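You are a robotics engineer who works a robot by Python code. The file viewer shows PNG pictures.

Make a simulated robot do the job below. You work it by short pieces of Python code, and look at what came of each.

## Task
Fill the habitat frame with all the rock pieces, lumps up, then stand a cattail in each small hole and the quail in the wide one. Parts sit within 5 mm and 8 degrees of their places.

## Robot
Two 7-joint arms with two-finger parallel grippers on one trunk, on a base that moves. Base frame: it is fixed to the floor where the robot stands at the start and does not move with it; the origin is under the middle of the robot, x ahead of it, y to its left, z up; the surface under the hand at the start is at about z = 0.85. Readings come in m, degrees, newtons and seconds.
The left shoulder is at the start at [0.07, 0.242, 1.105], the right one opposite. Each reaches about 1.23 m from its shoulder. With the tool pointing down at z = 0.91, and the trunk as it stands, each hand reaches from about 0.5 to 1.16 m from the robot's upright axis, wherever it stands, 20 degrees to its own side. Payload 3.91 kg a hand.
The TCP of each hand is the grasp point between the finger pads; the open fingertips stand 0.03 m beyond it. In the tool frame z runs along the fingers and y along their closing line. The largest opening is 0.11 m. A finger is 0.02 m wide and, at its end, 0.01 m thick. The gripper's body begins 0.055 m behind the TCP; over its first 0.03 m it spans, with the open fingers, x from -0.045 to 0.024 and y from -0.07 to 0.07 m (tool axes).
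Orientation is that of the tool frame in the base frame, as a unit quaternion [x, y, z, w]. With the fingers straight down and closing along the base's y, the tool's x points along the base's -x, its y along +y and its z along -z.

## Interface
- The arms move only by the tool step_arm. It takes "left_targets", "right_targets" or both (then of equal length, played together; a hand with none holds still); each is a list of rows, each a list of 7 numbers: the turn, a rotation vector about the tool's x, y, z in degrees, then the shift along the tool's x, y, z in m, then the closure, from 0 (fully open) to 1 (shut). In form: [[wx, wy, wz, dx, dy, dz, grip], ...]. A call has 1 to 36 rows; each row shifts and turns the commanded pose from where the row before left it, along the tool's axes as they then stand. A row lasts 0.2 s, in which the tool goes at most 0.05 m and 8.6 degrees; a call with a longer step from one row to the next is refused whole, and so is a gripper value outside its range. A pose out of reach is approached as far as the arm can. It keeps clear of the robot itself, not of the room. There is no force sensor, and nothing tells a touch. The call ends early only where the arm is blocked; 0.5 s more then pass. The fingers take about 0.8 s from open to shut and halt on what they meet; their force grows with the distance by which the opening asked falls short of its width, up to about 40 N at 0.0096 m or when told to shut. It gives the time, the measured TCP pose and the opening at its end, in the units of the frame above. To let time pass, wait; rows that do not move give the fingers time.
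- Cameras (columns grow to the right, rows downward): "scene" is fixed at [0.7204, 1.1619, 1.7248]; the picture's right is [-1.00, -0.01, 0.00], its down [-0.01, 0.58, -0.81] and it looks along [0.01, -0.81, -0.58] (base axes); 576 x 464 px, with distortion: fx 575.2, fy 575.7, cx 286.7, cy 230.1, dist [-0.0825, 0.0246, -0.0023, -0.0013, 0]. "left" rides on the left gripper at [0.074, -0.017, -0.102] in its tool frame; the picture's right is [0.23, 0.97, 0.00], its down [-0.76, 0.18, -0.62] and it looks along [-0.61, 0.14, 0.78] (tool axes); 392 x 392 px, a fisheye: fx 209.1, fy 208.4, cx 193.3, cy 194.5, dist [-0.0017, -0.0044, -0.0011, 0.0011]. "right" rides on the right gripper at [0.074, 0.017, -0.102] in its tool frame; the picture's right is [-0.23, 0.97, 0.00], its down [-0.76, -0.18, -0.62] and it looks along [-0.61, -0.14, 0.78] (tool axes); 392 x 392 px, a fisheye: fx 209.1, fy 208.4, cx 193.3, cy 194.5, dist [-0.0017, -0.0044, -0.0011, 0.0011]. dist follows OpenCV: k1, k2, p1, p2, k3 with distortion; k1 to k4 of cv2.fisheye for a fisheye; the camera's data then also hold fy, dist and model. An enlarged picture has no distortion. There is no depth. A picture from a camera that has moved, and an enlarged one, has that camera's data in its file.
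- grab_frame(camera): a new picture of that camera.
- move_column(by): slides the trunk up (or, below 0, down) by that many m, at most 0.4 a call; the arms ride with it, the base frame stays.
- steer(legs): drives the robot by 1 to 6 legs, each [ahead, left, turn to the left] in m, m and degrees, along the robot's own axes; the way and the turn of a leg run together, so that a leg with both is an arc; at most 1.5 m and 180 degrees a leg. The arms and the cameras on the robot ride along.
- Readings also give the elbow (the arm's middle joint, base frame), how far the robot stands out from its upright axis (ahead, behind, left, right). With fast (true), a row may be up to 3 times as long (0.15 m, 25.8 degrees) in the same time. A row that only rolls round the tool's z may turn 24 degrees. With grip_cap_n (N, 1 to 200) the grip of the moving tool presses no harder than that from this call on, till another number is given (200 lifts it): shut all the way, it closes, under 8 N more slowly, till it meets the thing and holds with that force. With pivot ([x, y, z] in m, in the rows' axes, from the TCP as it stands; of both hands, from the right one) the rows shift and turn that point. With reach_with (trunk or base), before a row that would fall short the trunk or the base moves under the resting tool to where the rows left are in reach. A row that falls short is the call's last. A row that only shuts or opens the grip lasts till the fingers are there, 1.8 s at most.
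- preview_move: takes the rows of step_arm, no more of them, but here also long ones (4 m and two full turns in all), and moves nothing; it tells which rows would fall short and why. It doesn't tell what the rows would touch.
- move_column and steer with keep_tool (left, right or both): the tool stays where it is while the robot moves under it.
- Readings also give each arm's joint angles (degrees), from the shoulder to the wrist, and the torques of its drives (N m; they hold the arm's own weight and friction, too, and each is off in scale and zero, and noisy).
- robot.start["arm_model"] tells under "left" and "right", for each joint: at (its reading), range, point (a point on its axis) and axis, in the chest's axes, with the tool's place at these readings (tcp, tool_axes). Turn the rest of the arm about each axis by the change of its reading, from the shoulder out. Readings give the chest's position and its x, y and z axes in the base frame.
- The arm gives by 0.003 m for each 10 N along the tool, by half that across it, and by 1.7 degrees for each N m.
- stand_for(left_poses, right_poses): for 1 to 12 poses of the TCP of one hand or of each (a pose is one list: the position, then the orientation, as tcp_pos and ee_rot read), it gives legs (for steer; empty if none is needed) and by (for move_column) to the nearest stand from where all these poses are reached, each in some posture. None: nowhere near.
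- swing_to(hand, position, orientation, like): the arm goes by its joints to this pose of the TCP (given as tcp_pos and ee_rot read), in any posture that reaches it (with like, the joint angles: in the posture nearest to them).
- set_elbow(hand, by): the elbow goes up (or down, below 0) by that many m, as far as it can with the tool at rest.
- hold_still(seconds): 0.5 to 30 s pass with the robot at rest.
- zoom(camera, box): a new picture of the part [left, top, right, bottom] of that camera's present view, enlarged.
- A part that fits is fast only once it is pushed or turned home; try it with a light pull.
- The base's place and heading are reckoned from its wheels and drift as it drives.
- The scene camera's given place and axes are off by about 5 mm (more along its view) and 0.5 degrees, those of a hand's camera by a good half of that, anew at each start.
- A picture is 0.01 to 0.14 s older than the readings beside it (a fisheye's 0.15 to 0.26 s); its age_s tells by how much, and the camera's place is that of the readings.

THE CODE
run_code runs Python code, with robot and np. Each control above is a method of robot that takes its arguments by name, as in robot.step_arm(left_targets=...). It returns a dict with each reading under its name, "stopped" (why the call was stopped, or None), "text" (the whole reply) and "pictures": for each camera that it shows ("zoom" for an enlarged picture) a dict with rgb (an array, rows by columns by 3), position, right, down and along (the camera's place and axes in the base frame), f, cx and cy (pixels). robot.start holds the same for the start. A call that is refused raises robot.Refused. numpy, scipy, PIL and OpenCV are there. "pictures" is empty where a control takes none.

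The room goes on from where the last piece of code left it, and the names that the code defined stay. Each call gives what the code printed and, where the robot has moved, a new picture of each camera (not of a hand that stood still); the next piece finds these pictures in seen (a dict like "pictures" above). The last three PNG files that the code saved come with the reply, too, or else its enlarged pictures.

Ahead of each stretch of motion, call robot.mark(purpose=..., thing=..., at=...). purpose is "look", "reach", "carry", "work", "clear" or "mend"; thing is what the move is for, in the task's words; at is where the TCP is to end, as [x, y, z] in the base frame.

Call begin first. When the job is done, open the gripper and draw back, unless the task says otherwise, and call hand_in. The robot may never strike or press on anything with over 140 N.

Request:
begin()

```text
The code runs in /workdir/runs/start0.
t: 0.0
left_tcp_pos: [0.5993, 0.2288, 1.1942]
left_ee_rot: [-0.001, 1.0, 0.0, -0.001]
left_width: 0.11
left_joint angles: [96.7, 51.7, -63.1, 119.4, -69.5, 115.2, -106.7]
left_joint torques: [34.31, -2.86, 16.53, -3.61, 0.38, 0.13, -0.05]
left_elbow: [0.4253, 0.6456, 1.1639]
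right_tcp_pos: [0.8025, -0.3838, 1.1886]
right_ee_rot: [0.0, 1.0, 0.0, 0.0]
right_width: 0.1098
right_joint angles: [98.0, 51.9, -70.5, 90.4, -84.7, 115.4, -139.5]
right_joint torques: [55.63, -0.81, 20.02, 0.32, 0.5, -0.14, 0.36]
right_elbow: [0.4255, -0.6464, 1.1718]
trunk travel left (down, up): [-0.55, 0.39]
robot x, y, heading: [-0.0036, -0.0028, -0.2]
stands out: [0.87, 0.27, 0.738, 0.74]
chest position: [0.0102, -0.0012, 1.1039]
chest axes: [[1.0, 0.0, -0.0093], [0.0, 1.0, 0.0005], [0.0093, -0.0005, 1.0]]
at 0 s; pictures: scene, right, left
```

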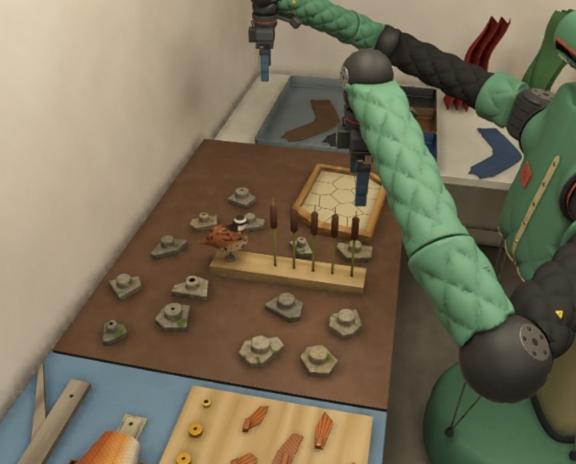

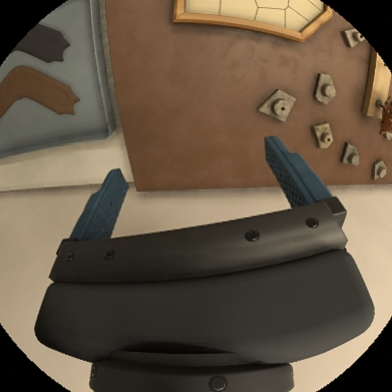

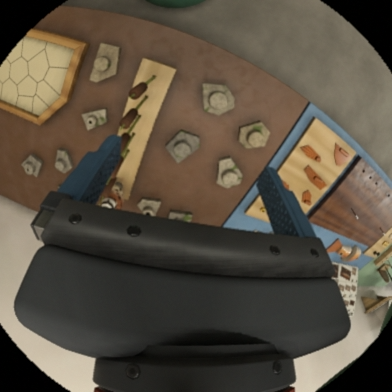

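```python
print(robot.start.keys())
for k,p in robot.start['pictures'].items():
    print(k,{a:(b if a!='rgb' else b.shape) for a,b in p.items()})
print(robot.start['arm_model'])
z1=robot.zoom(camera='scene',box=[280,150,400,250])
z2=robot.zoom(camera='scene',box=[190,180,380,300])
z3=robot.zoom(camera='scene',box=[80,170,390,390])
print({a:(b if a!='rgb' else b.shape) for a,b in z1['pictures']['zoom'].items()})
print(z1['text'])
```

```text
dict_keys(['stopped', 'text', 't', 'left_tcp_pos', 'left_ee_rot', 'left_width', 'left_joint angles', 'left_joint torques', 'left_elbow', 'right_tcp_pos', 'right_ee_rot', 'right_width', 'right_joint angles', 'right_joint torques', 'right_elbow', 'trunk travel left (down, up)', 'robot x, y, heading', 'stands out', 'chest position', 'chest axes', 'pictures', 'arm_model'])
scene {'position': array([0.7204, 1.1619, 1.7248]), 'right': array([-0.9999, -0.0142,  0.    ]), 'down': array([-0.0082,  0.5812, -0.8137]), 'along': array([ 0.0115, -0.8137, -0.5812]), 'f': 575.2, 'cx': 286.7, 'cy': 230.1, 'fy': 575.7, 'dist': array([-0.0825,  0.0246, -0.0023, -0.0013,  0.    ]), 'model': 'radial', 'age_s': 0.027, 'rgb': (464, 576, 3)}
right {'position': array([ 0.7287, -0.3664,  1.2918]), 'right': array([ 0.227 ,  0.9738, -0.0013]), 'down': array([ 0.7625, -0.1769,  0.6223]), 'along': array([ 0.6059, -0.1423, -0.7827]), 'f': 209.1, 'cx': 193.3, 'cy': 194.5, 'fy': 208.4, 'dist': array([-0.0017, -0.0044, -0.0011,  0.0011]), 'model': 'fisheye', 'age_s': 0.188, 'rgb': (392, 392, 3)}
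left {'position': array([0.5256, 0.2118, 1.2947]), 'right': array([-0.2277,  0.9737,  0.0011]), 'down': array([0.7623, 0.1776, 0.6223]), 'along': array([ 0.6058,  0.1425, -0.7828]), 'f': 209.1, 'cx': 193.3, 'cy': 194.5, 'fy': 208.4, 'dist': array([-0.0017, -0.0044, -0.0011,  0.0011]), 'model': 'fisheye', 'age_s': 0.217, 'rgb': (392, 392, 3)}
{'left': {'at': [96.74, 51.73, -63.07, 119.42, -69.46, 115.19, -106.7], 'range': [[-66.0, 170.0], [-23.0, 147.0], [-147.0, 147.0], [2.0, 144.0], [-164.0, 164.0], [-115.0, 115.0], [-172.0, 172.0]], 'point': [[0.0597, 0.1564, 0.0012], [0.0597, 0.2431, 0.0012], [0.1594, 0.3704, 0.0139], [0.4156, 0.6472, 0.0634], [0.4875, 0.5241, 0.1445], [0.5733, 0.23, 0.2906], [0.5743, 0.2299, 0.2356]], 'axis': [[0.0, -1.0, 0.0005], [-0.1267, 0.0005, 0.9919], [-0.6144, -0.7851, -0.0781], [0.4657, -0.281, -0.8391], [-0.2529, 0.8664, -0.4305], [0.9575, 0.2879, 0.0168], [-0.0176, 0.0003, 0.9998]], 'slides': [False, False, False, False, False, False, False], 'tcp': [0.5767, 0.2299, 0.1007], 'tool_axes': [[-0.9998, -0.0006, -0.0176], [-0.0006, 1.0, -0.0004], [0.0176, -0.0003, -0.9998]]}, 'right': {'at': [98.02, 51.92, -70.46, 90.43, -84.69, 115.38, -139.49], 'range': [[-66.0, 170.0], [-23.0, 147.0], [-147.0, 147.0], [2.0, 144.0], [-164.0, 164.0], [-115.0, 115.0], [-172.0, 172.0]], 'point': [[0.0597, -0.1553, 0.0014], [0.0597, -0.2419, 0.0014], [0.1586, -0.3696, 0.0164], [0.4149, -0.646, 0.0676], [0.5462, -0.5812, 0.1415], [0.7768, -0.3819, 0.2909], [0.7777, -0.3819, 0.2359]], 'axis': [[0.0, -1.0, 0.0005], [0.1488, -0.0005, -0.9889], [0.6099, -0.7871, 0.0922], [-0.4006, -0.2059, 0.8928], [0.6792, 0.5873, 0.4402], [-0.6495, 0.7603, -0.0124], [0.0178, -0.0011, -0.9998]], 'slides': [False, False, False, False, False, False, False], 'tcp': [0.7801, -0.3821, 0.1009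], 'tool_axes': [[-0.9998, 0.0, -0.0178], [0.0, 1.0, -0.0011], [0.0178, -0.0011, -0.9998]]}}
{'position': array([0.7204, 1.1619, 1.7248]), 'right': array([-0.9999, -0.0142,  0.    ]), 'down': array([-0.0082,  0.5812, -0.8137]), 'along': array([ 0.0115, -0.8137, -0.5812]), 'f': 2643.3, 'cx': 41.7, 'cy': 368.9, 'age_s': 0.027, 'rgb': (461, 576, 3)}
4.60 times; it has an f, cx and cy of its own
at 0 s; pictures: 002_zoom.png, 003_zoom.png, 004_zoom.png
```

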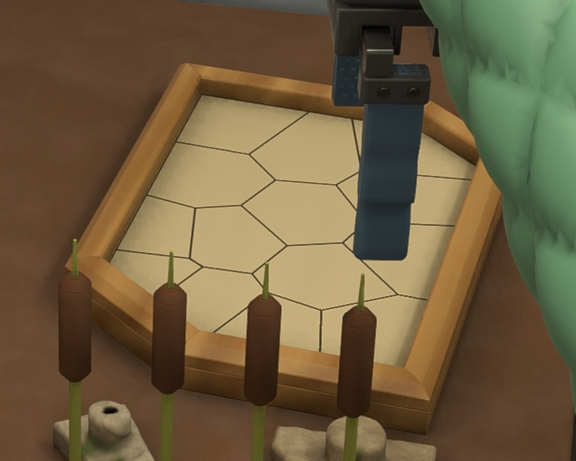

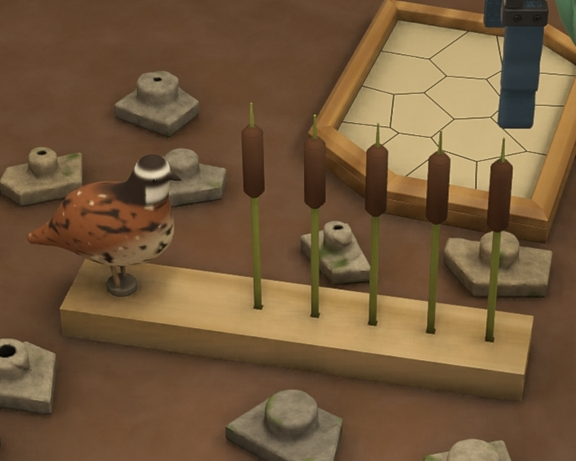

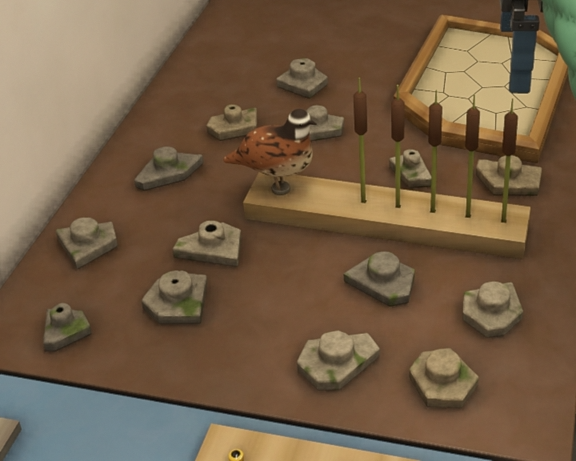

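```python
import cv2, pickle
from PIL import Image, ImageDraw
from scipy.spatial.transform import Rotation as R
from scipy import optimize, ndimage
def axes(p): return np.array([p['right'],p['down'],p['along']])
def orth(A):
    u,s,v=np.linalg.svd(A); return u@v
def proj(p,P):
    P=np.asarray(P,float); sh=P.shape[:-1]; P=P.reshape(-1,3)
    c=(P-p['position'])@orth(axes(p)).T
    fy=p.get('fy',p['f']); m=p.get('model')
    if m=='fisheye':
        r=np.hypot(c[:,0],c[:,1])+1e-12; th=np.arctan2(r,c[:,2]); k=p['dist']
        td=th*(1+k[0]*th**2+k[1]*th**4+k[2]*th**6+k[3]*th**8)
        x=c[:,0]/r*td; y=c[:,1]/r*td
    else:
        x=c[:,0]/c[:,2]; y=c[:,1]/c[:,2]
        if m=='radial':
            k1,k2,p1,p2,k3=p['dist']; r2=x*x+y*y; s=1+k1*r2+k2*r2*r2+k3*r2**3
            x,y=x*s+2*p1*x*y+p2*(r2+2*x*x), y*s+p1*(r2+2*y*y)+2*p2*x*y
    return np.stack([p['f']*x+p['cx'],fy*y+p['cy']],-1).reshape(sh+(2,))
def ray(p,uv):
    uv=np.asarray(uv,float).reshape(-1,2); fy=p.get('fy',p['f']); m=p.get('model')
    K=np.array([[p['f'],0,p['cx']],[0,fy,p['cy']],[0,0,1.]])
    if m=='fisheye':
        xd=(uv[:,0]-p['cx'])/p['f']; yd=(uv[:,1]-p['cy'])/fy; td=np.hypot(xd,yd)+1e-12; th=td.copy(); k=p['dist']
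        for _ in range(20): th=td/(1+k[0]*th**2+k[1]*th**4+k[2]*th**6+k[3]*th**8)
        c=np.stack([xd/td*np.sin(th),yd/td*np.sin(th),np.cos(th)],-1)
    else:
        if m=='radial': n=cv2.undistortPoints(uv.reshape(-1,1,2),K,np.array(p['dist'])).reshape(-1,2)
        else: n=np.stack([(uv[:,0]-p['cx'])/p['f'],(uv[:,1]-p['cy'])/fy],-1)
        c=np.c_[n,np.ones(len(n))]; c/=np.linalg.norm(c,axis=1)[:,None]
    return c@orth(axes(p))
def onz(p,uv,z):
    d=ray(p,uv); t=(z-p['position'][2])/d[:,2]
    return p['position']+d*t[:,None]
def tri(obs):
    A=np.zeros((3,3)); b=np.zeros(3)
    for p,uv in obs:
        d=ray(p,uv)[0]; M=np.eye(3)-np.outer(d,d); A+=M; b+=M@p['position']
    X=np.linalg.solve(A,b)
    res=[np.linalg.norm(np.cross(X-p['position'],ray(p,uv)[0])) for p,uv in obs]
    return X,np.round(res,4)
def ortho(p,x0,x1,y0,y1,z,s):
    # picture: up=+x, left=+y
    H=int(round((x1-x0)/s)); W=int(round((y1-y0)/s))
    X,Y=np.meshgrid(x1-np.arange(H)*s,y1-np.arange(W)*s,indexing='ij')
    uv=proj(p,np.stack([X,Y,np.full_like(X,z)],-1)).astype(np.float32)
    return cv2.remap(p['rgb'],uv[...,0],uv[...,1],cv2.INTER_CUBIC)
def save(a,n): Image.fromarray(np.asarray(a).astype(np.uint8)).save(n)
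def Z(cam,box): return robot.zoom(camera=cam,box=[int(b) for b in box])['pictures']['zoom']
S0=robot.start['pictures']
zl=Z('left',[0,20,110,130]); zl2=Z('left',[150,70,290,210]); zr=Z('right',[170,0,340,60])
print({a:(b if a!='rgb' else b.shape) for a,b in zl.items()})
```

```text
{'position': array([0.5256, 0.2118, 1.2947]), 'right': array([-0.2277,  0.9737,  0.0011]), 'down': array([0.7623, 0.1776, 0.6223]), 'along': array([ 0.6058,  0.1425, -0.7828]), 'f': 217.1, 'cx': 465.4, 'cy': 465.4, 'age_s': 0.217, 'rgb': (392, 392, 3)}
at 0 s; pictures: 005_zoom.png, 006_zoom.png, 007_zoom.png
```

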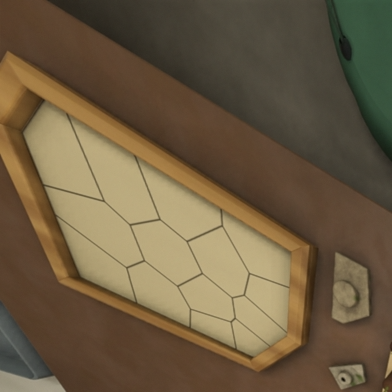

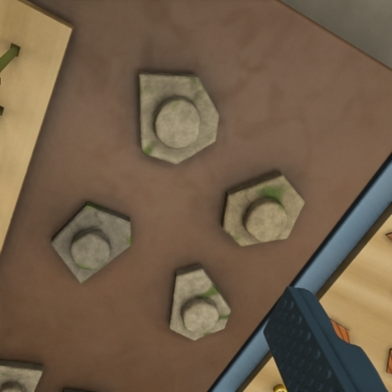

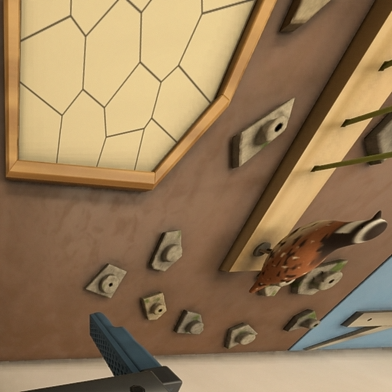

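```python
import time
def tiles(cam,p,x0,x1,y0,y1,z,size=None,frac=0.8):
    H,W=p['rgb'].shape[:2]
    bw=size or (96 if cam=='scene' else 64); bh=int(bw*H/W)
    X,Y=np.meshgrid(np.arange(x0,x1+.005,.01),np.arange(y0,y1+.005,.01))
    uv=proj(p,np.stack([X,Y,np.full_like(X,z)],-1)).reshape(-1,2)
    ok=(uv[:,0]>=0)&(uv[:,0]<W)&(uv[:,1]>=0)&(uv[:,1]<H)
    uv=uv[ok]; lo=uv.min(0)
    cells=set(map(tuple,np.floor((uv-lo)/[bw*frac,bh*frac]).astype(int)))
    out=[]
    for i,j in sorted(cells):
        c=lo+[(i+.5)*bw*frac,(j+.5)*bh*frac]
        l=int(np.clip(c[0]-bw/2,0,W-bw)); t=int(np.clip(c[1]-bh/2,0,H-bh))
        try: out.append(Z(cam,[l,t,l+bw,t+bh]))
        except robot.Refused as e: print('ref',l,t,str(e)[:80])
    return out
def sample(T,P):
    sh=P.shape[:-1]; out=np.zeros(sh+(3,),np.uint8); best=np.full(sh,0.0)
    for p in T:
        uv=proj(p,P).astype(np.float32); H,W=p['rgb'].shape[:2]
        m=np.minimum(np.minimum(uv[...,0],W-1-uv[...,0]),np.minimum(uv[...,1],H-1-uv[...,1]))
        sc=np.where(m>1,np.minimum(m,25)/25*p['f']+m*1e-2,0)
        k=sc>best
        if k.any():
            im=cv2.remap(p['rgb'],uv[...,0],uv[...,1],cv2.INTER_CUBIC); out[k]=im[k]; best[k]=sc[k]
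    return out
def mos(T,x0,x1,y0,y1,z,s):
    H=int(round((x1-x0)/s)); W=int(round((y1-y0)/s))
    X,Y=np.meshgrid(x1-np.arange(H)*s,y1-np.arange(W)*s,indexing='ij')
    return sample(T,np.stack([X,Y,np.full_like(X,z)],-1))
def grid(im,x0,x1,y0,y1,s,step=.05):
    I=Image.fromarray(im); d=ImageDraw.Draw(I)
    for x in np.arange(np.ceil(x0/step)*step,x1,step):
        r=(x1-x)/s; d.line([0,r,8,r],fill=(255,255,0)); d.text((10,r-5),'%.2f'%x,fill=(255,255,0))
        for y in np.arange(np.ceil(y0/step)*step,y1,step):
            c=(y1-y)/s; d.line([c-2,r,c+2,r],fill=(0,255,255)); d.line([c,r-2,c,r+2],fill=(0,255,255))
    for y in np.arange(np.ceil(y0/step)*step,y1,step):
        c=(y1-y)/s; d.text((c-10,10),'%.2f'%y,fill=(255,255,0))
    return np.array(I)
B=(0.42,1.12,-0.38,0.48)
t=time.time()
TS=tiles('scene',S0['scene'],*B,0.86); TL=tiles('left',S0['left'],*B,0.86); TR=tiles('right',S0['right'],*B,0.86)
print(len(TS),len(TL),len(TR),time.time()-t)
for n,T in (('s',TS),('l',TL),('r',TR)):
    save(grid(mos(T,*B,0.86,.0008),*B,.0008),'m_%s.png'%n)
```

```text
20 33 22 30.99710988998413
at 0 s; pictures: m_s.png, m_l.png, m_r.png
```

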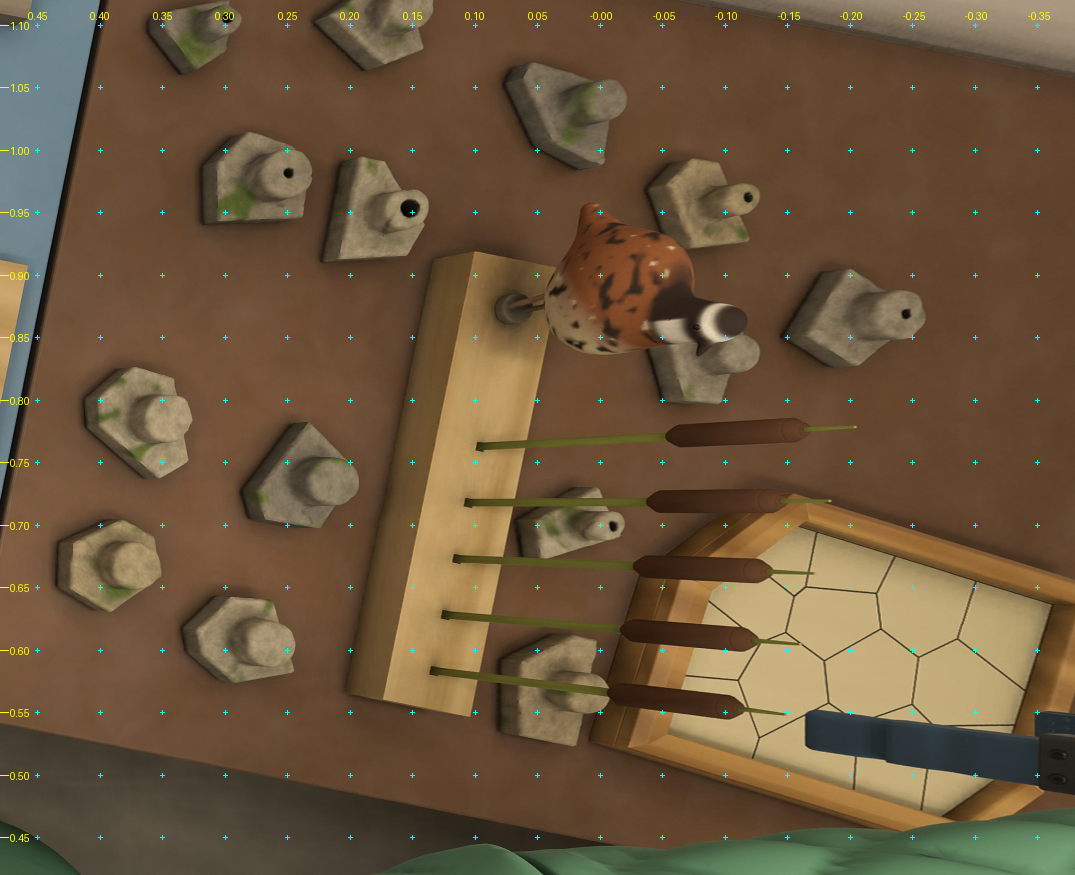

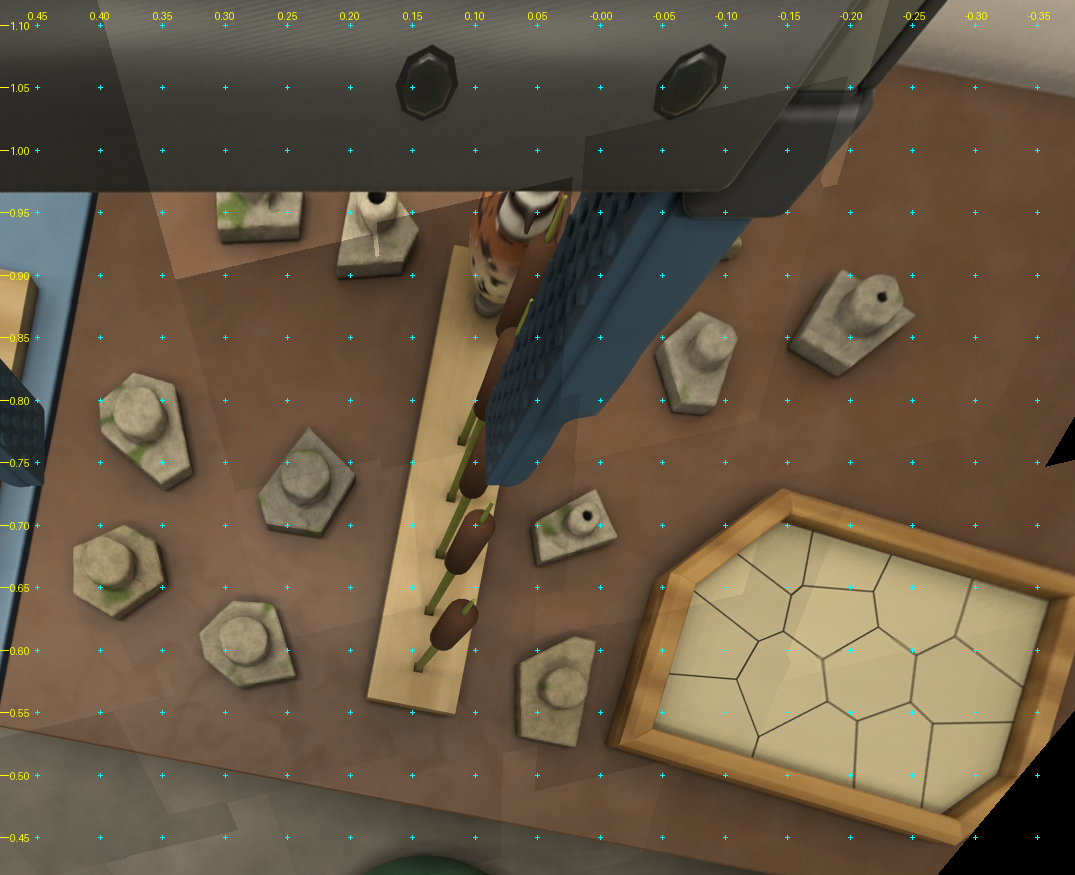

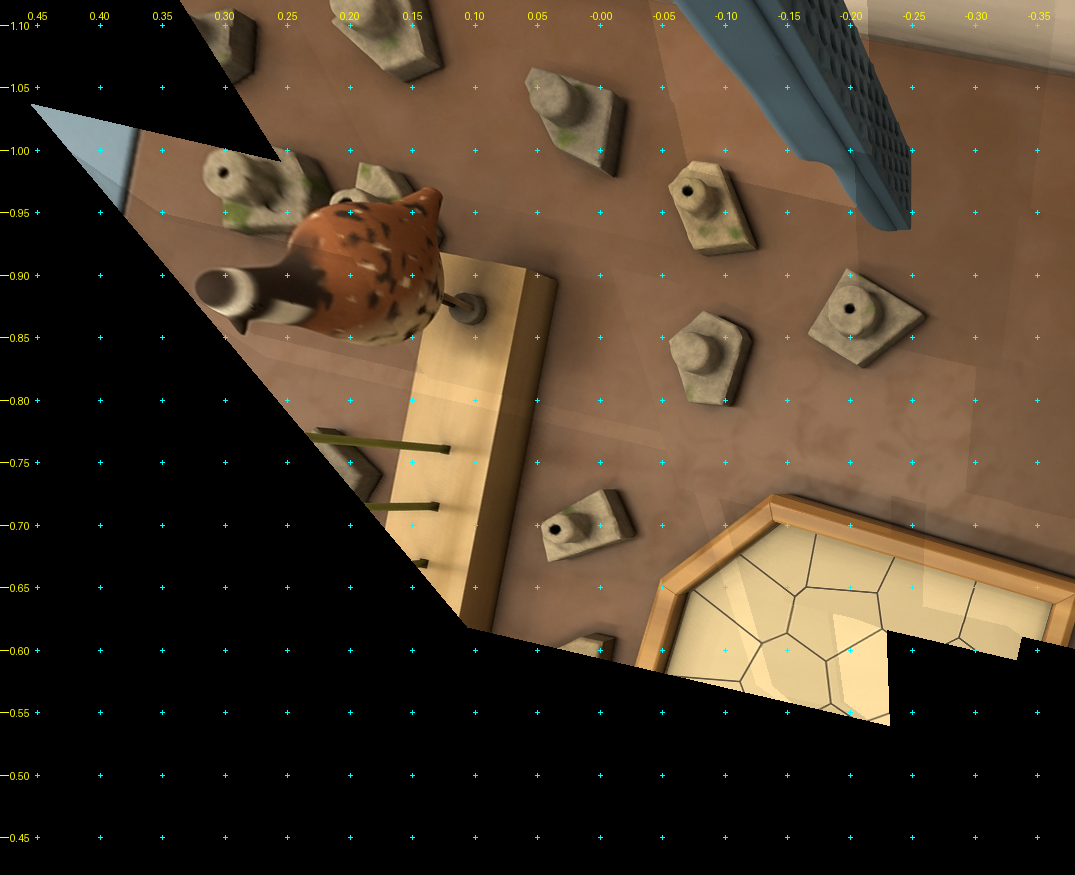

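```python
TS+=tiles('scene',S0['scene'],1.10,1.2,-0.0,0.42,0.86); TR+=tiles('right',S0['right'],1.10,1.2,0.0,0.42,0.86); TR+=tiles('right',S0['right'],.5,.7,-.42,-.38,0.86);TS+=tiles('scene',S0['scene'],.45,.7,-.44,-.38,0.86)
BF=(0.43,0.74,-0.41,0.01)
for n,T in (('s',TS),('l',TL),('r',TR)):
    save(mos(T,*BF,0.858,.0004),'m_%s.png'%n)
```

```text
at 0 s; pictures: m_s.png, m_l.png, m_r.png
```

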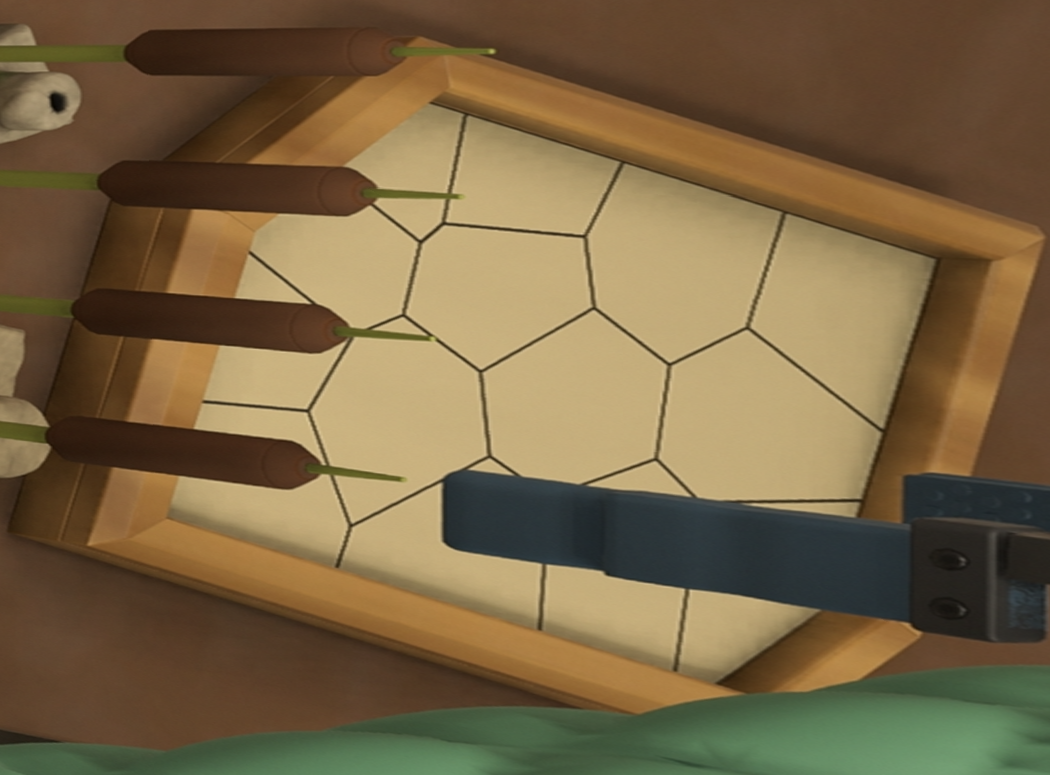

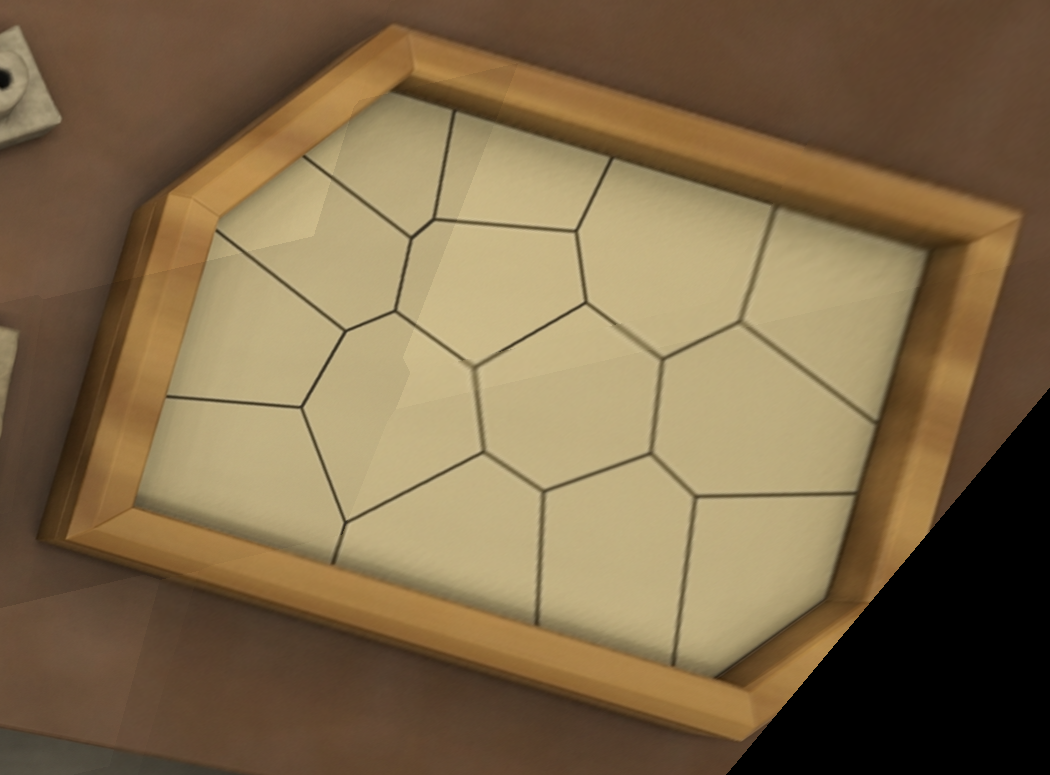

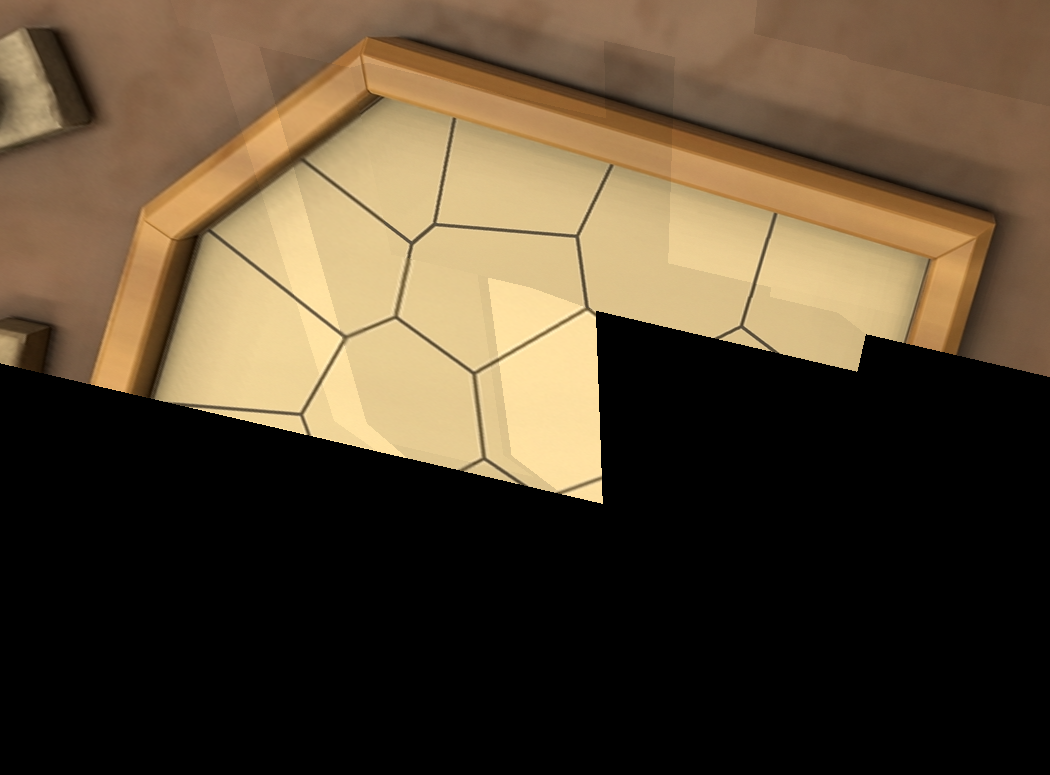

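```python
P0={1:(.866,-.205),2:(.955,-.088),3:(.832,-.085),4:(1.025,.02),5:(.70,.02),6:(.568,.035),7:(1.105,.175),8:(.945,.18),9:(.97,.275),10:(1.095,.32),11:(.735,.235),12:(.605,.285),13:(.777,.365),14:(.665,.385)}
def crop(T,c,z,h=.06,s=.0003,lab=''):
    im=mos(T,c[0]-h,c[0]+h,c[1]-h,c[1]+h,z,s)
    I=Image.fromarray(im); ImageDraw.Draw(I).text((4,4),lab,fill=(255,255,0)); return np.array(I)
for n,ids in enumerate(([1,2,3],[4,5,6],[7,8,9])):
    save(np.vstack([np.hstack([crop(T,P0[i],.868,lab='%d %s'%(i,m)) for m,T in (('s',TS),('l',TL),('r',TR))]) for i in ids]),'c%d.png'%n)
```

```text
at 0 s; pictures: c0.png, c1.png, c2.png
```

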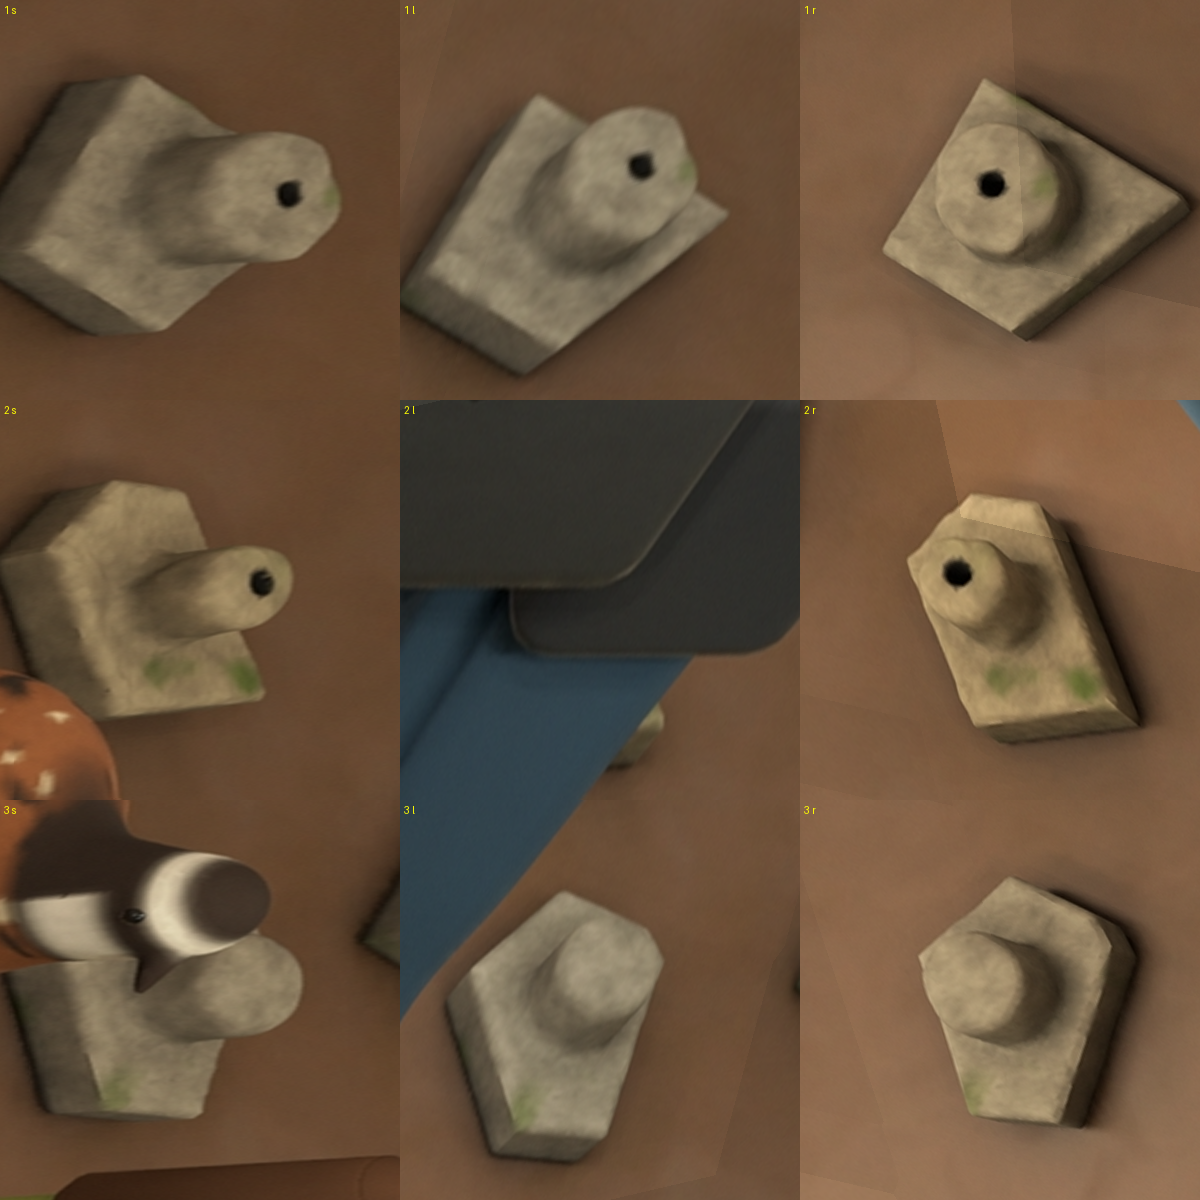

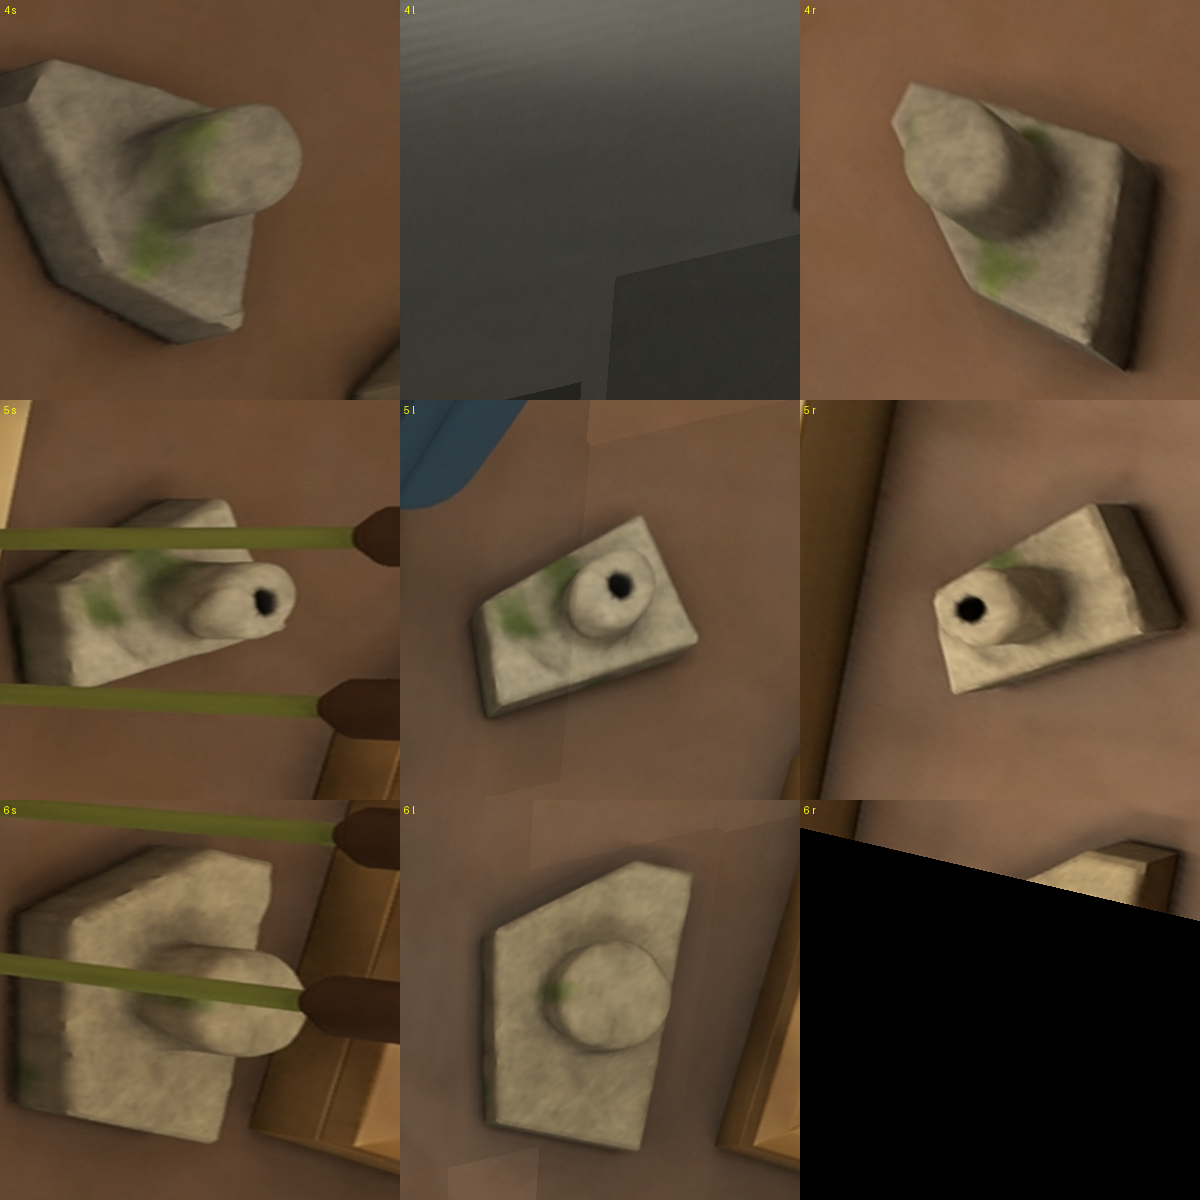

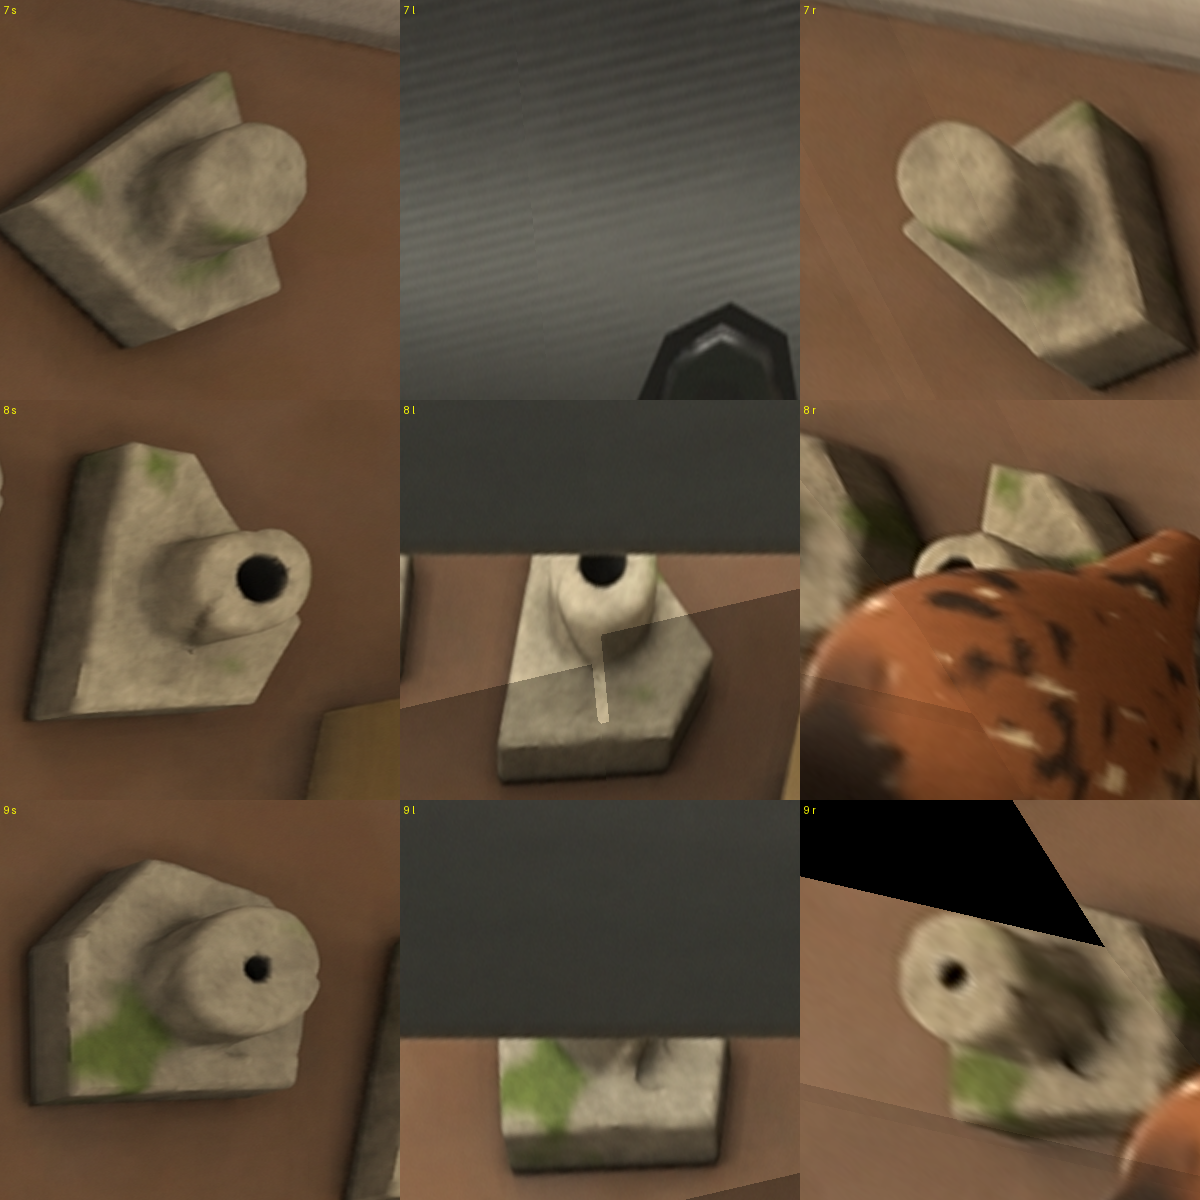

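```python
save(np.vstack([np.hstack([crop(T,P0[i],.868,lab='%d %s'%(i,m)) for i in (10,11,12)]) for m,T in (('s',TS),('l',TL))]),'c0.png')
save(np.vstack([np.hstack([crop(T,P0[i],.868,lab='%d %s'%(i,m)) for i in (13,14)]) for m,T in (('s',TS),('l',TL))]),'c1.png')
z=Z('scene',[195,195,275,275]); z2=Z('scene',[260,190,370,290])
save(np.hstack([z['rgb'],z2['rgb']]),'c2.png')
```

```text
at 0 s; pictures: c0.png, c1.png, c2.png
```

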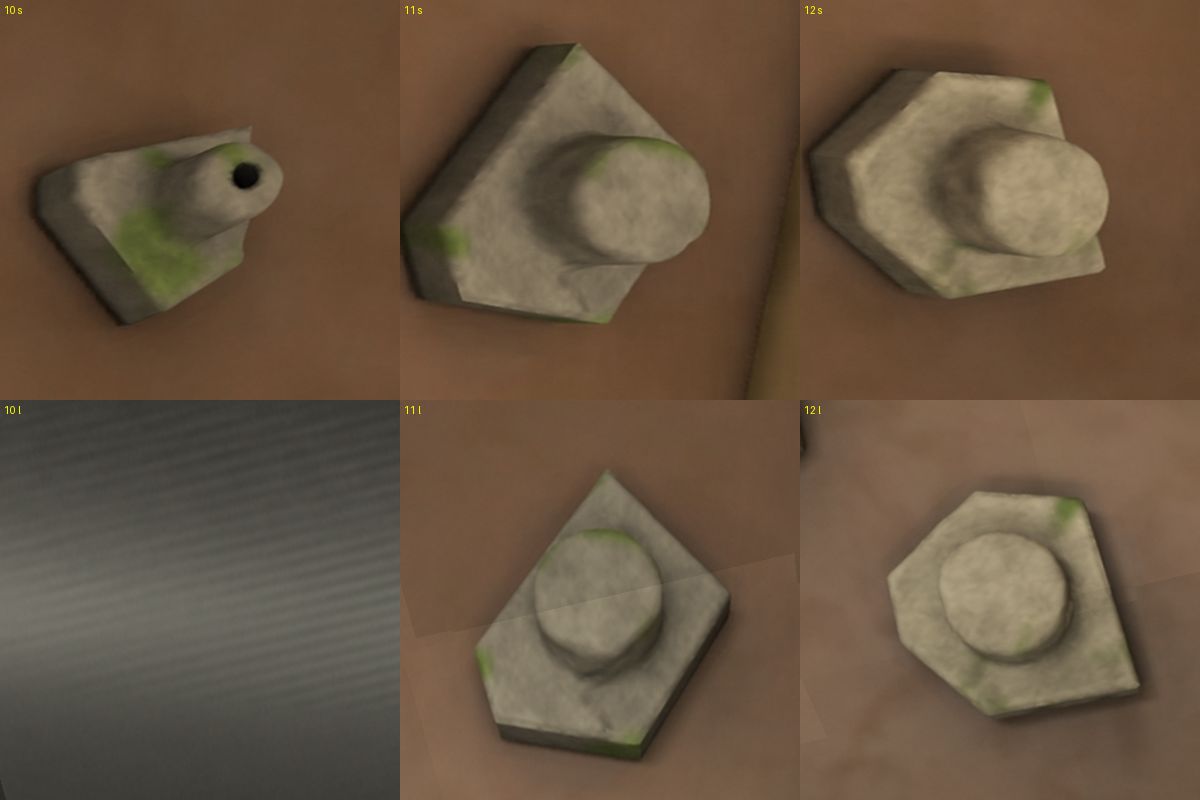

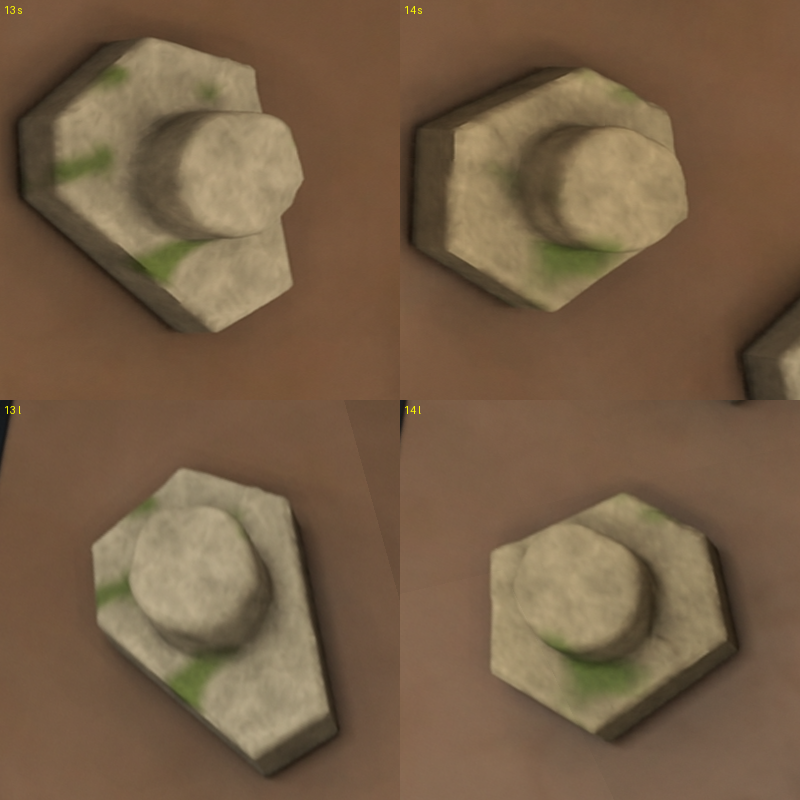

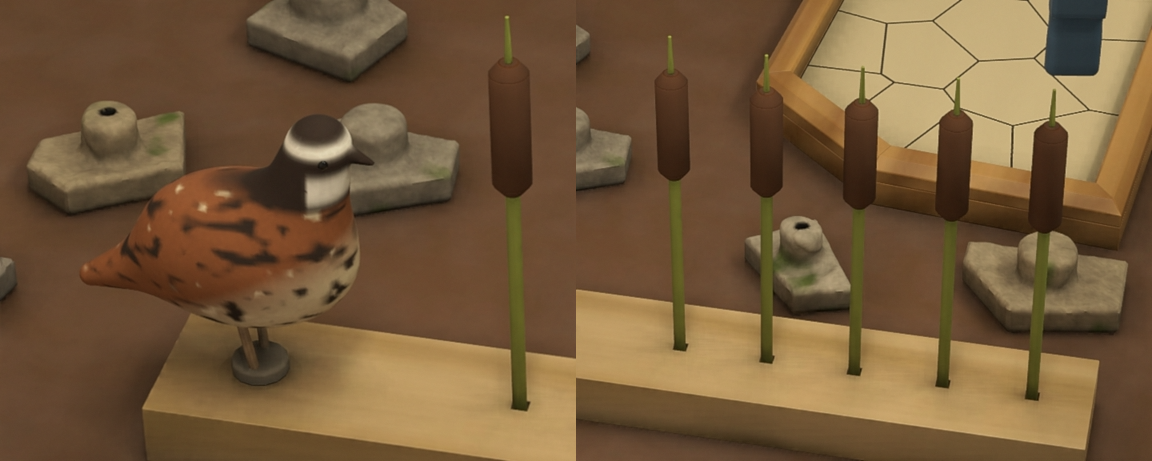

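```python
CAM={'s':S0['scene'],'l':S0['left'],'r':S0['right']}
def cp(i,u,v): return np.array([P0[i][0]+.06-(v%400)*.0003,P0[i][1]+.06-(u%400)*.0003,.868])
def fp(u,v): return np.array([.74-v*.0004,.01-u*.0004,.858])
OB={}
def ad(name,cam,X): 
    d=X-CAM[cam]['position']; OB.setdefault(name,{})[cam]=d/np.linalg.norm(d)
pc={1:dict(r=[(985,80),(1183,201),(1016,331),(883,249)],l=[(538,94),(729,212),(556,347),(430,265)],s=[(141,74),None,(160,331),(33,245)]),
2:dict(r=[(972,494),(1040,502),(1112,706),(975,725),(907,560)],s=[(115,480),(186,490),(264,696),(122,712),(50,553)]),
3:dict(r=[(1010,877),(1108,930),(1060,1122),(970,1114),(918,957)],l=[(564,890),None,(607,1136),(520,1128),(472,968)],s=[None,None,(201,1116),(110,1108),None]),
4:dict(r=[(910,82),(1118,143),(1088,343),(975,288),(892,122)],s=[(53,59),None,(241,322),(125,272),(30,97)]),
5:dict(l=[(641,516),(698,637),(497,706),(483,604)],r=[(1092,503),(1143,630),(953,694),(934,600)],s=[(225,500),None,(78,687),(62,585)]),
6:dict(l=[(637,861),(693,875),(640,1150),(497,1122),(497,930)],s=[(215,849),(272,862),(217,1142),(70,1113),(72,921)]),
7:dict(s=[(228,71),(280,290),(180,330),(50,205)],r=[(1083,98),(1143,315),(1040,354),(902,229)]),
8:dict(s=[(135,442),(195,455),(300,620),(255,703),(75,712)],l=[None,None,(712,653),(668,735),(499,745)],r=[(993,464),(1055,475),None,None,None]),
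9:dict(s=[(155,859),(272,902),(305,990),(295,1086),(72,1090),(70,940)]),
10:dict(s=[(251,126),(242,261),(165,309),(80,200),(80,165)]),
11:dict(l=[(608,469),(730,594),(641,742),(498,723),(475,648)],s=[(578,43),None,(609,322),(463,300),(450,225)]),
12:dict(l=[(975,491),(1082,499),(1139,686),(995,715),(900,639),(888,578)],s=[(937,72),(1047,80),(1105,268),(955,297),(860,220),(848,160)]),
13:dict(l=[(182,468),(287,497),(331,713),(255,762),(98,622),(92,547)],s=[(150,37),(255,67),(293,285),(217,332),(55,195),(53,120)]),
14:dict(l=[(623,492),(706,535),(727,639),(596,735),(491,670),(491,551)],s=[(585,68),(670,112),(687,213),(555,311),(448,250),(455,128)])}
for i,d in pc.items():
    for cam,L in d.items():
        for k,uv in enumerate(L):
            if uv: ad(('p',i,k),cam,cp(i,*uv))
for i,d in {1:dict(s=(289,194),l=(641,166),r=(992,184)),2:dict(s=(262,583),r=(957,573)),5:dict(s=(265,602),l=(619,585),r=(970,608)),8:dict(s=(262,578),l=(603,564)),9:dict(s=(257,968),r=(953,974)),10:dict(s=(245,176))}.items():
    for cam,uv in d.items(): ad(('h',i),cam,cp(i,*uv))
fl=dict(a=(436,219),b=(412,237),c=(396,311),d=(346,331),e=(302,407),f=(346,522),g=(484,452),h=(474,366),i=(586,303),j=(577,231),k=(663,358),l=(651,453),m=(544,490),n=(696,495),o=(741,321),B2=(455,110),B3=(613,157),B4=(777,205),B5=(931,250),B6=(878,423),B7=(857,492),B8=(826,598))
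fs=dict(a=(444,224),b=(421,242),c=(404,315),e=(309,410),f=(351,525),g=(490,457),h=(482,371),i=(594,308),j=(585,236),k=(670,364),l=(657,459),o=(748,327),B2=(466,114),B3=(623,162),B4=(785,212),B5=(939,258),B6=(884,431),B7=(862,500))
fr=dict(a=(436,224),b=(412,243),c=(397,317),d=(346,337),e=(302,414),g=(484,459),h=(474,372),i=(587,309),j=(578,236),o=(742,326),B16=(301,158),B15=(209,231),B17=(197,236))
for cam,d in (('l',fl),('s',fs),('r',fr)):
    for k,uv in d.items(): ad(('f',k),cam,fp(*uv))
names=list(OB)
def unpack(v):
    C={c:(R.from_rotvec(v[6*k:6*k+3]).as_matrix(),CAM[c]['position']+v[6*k+3:6*k+6]) for k,c in enumerate('slr')}
    return C,v[18:21],v[21:].reshape(-1,2)
def res(v):
    C,zz,XY=unpack(v); out=[]
    for n,xy in zip(names,XY):
        X=np.r_[xy,zz['fph'.index(n[0])]]
        for c,d in OB[n].items():
            Rm,o=C[c]; dd=Rm@d; Y=o+dd*(X[2]-o[2])/dd[2]
            out+=list((Y-X)[:2]/(.0004 if n[0]=='f' else .0008))
    out+=list(v[0:3]/np.radians(.4))+list(v[3:6]/.005)
    for k in (1,2): out+=list(v[6*k:6*k+3]/np.radians(.25))+list(v[6*k+3:6*k+6]/.002)
    return np.array(out)
v0=np.r_[np.zeros(18),.858,.868,.888,np.concatenate([(lambda c,d:(CAM[c]['position']+d*(.868-CAM[c]['position'][2])/d[2])[:2])(*next(iter(OB[n].items()))) for n in names])]
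sol=optimize.least_squares(res,v0,loss='soft_l1'); C,zz,XY=unpack(sol.x)
print(zz,np.std(sol.fun)); print(np.round(np.degrees(sol.x[:18].reshape(3,6)[:,:3]),2),np.round(sol.x[:18].reshape(3,6)[:,3:]*1000,1))
PT=dict(zip(names,XY))
def corr(p,c):
    q=dict(p); Rm,o=C[c]; q['position']=o
    for k in ('right','down','along'): q[k]=Rm@p[k]
    return q
TSc=[corr(p,'s') for p in TS]; TLc=[corr(p,'l') for p in TL]; TRc=[corr(p,'r') for p in TR]
print({k[1]:np.round(v,4).tolist() for k,v in PT.items() if k[0]!='p'})
```

```text
[0.85942492 0.85825195 0.87976965] 0.5398217473736102
[[ 0.06  0.22  0.29]
 [ 0.13 -0.14 -0.13]
 [ 0.09 -0.04 -0.24]] [[-2.   0.3  0.6]
 [-0.1 -0.9  1.2]
 [ 0.5  0.8 -1.4]]
{1: [0.8675, -0.2073], 2: [0.9577, -0.0837], 5: [0.7005, 0.0187], 8: [0.9473, 0.1791], 9: [0.9745, 0.2727], 10: [1.0952, 0.3232], 'a': [0.6522, -0.1637], 'b': [0.6449, -0.1543], 'c': [0.6155, -0.148], 'd': [0.6076, -0.1278], 'e': [0.5773, -0.1103], 'f': [0.5314, -0.1276], 'g': [0.559, -0.1827], 'h': [0.5935, -0.1789], 'i': [0.6186, -0.2236], 'j': [0.6474, -0.22], 'k': [0.5965, -0.2541], 'l': [0.5586, -0.2493], 'm': [0.5439, -0.2065], 'n': [0.5418, -0.267], 'o': [0.6114, -0.2852], 'B2': [0.6958, -0.1717], 'B3': [0.6769, -0.2345], 'B4': [0.6574, -0.2995], 'B5': [0.6394, -0.3609], 'B6': [0.5703, -0.3396], 'B7': [0.5427, -0.3311], 'B8': [0.5006, -0.3185], 'B16': [0.6789, -0.1101], 'B15': [0.65, -0.0734], 'B17': [0.648, -0.0686]}
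at 0 s; pictures: none, as the robot has not moved
```

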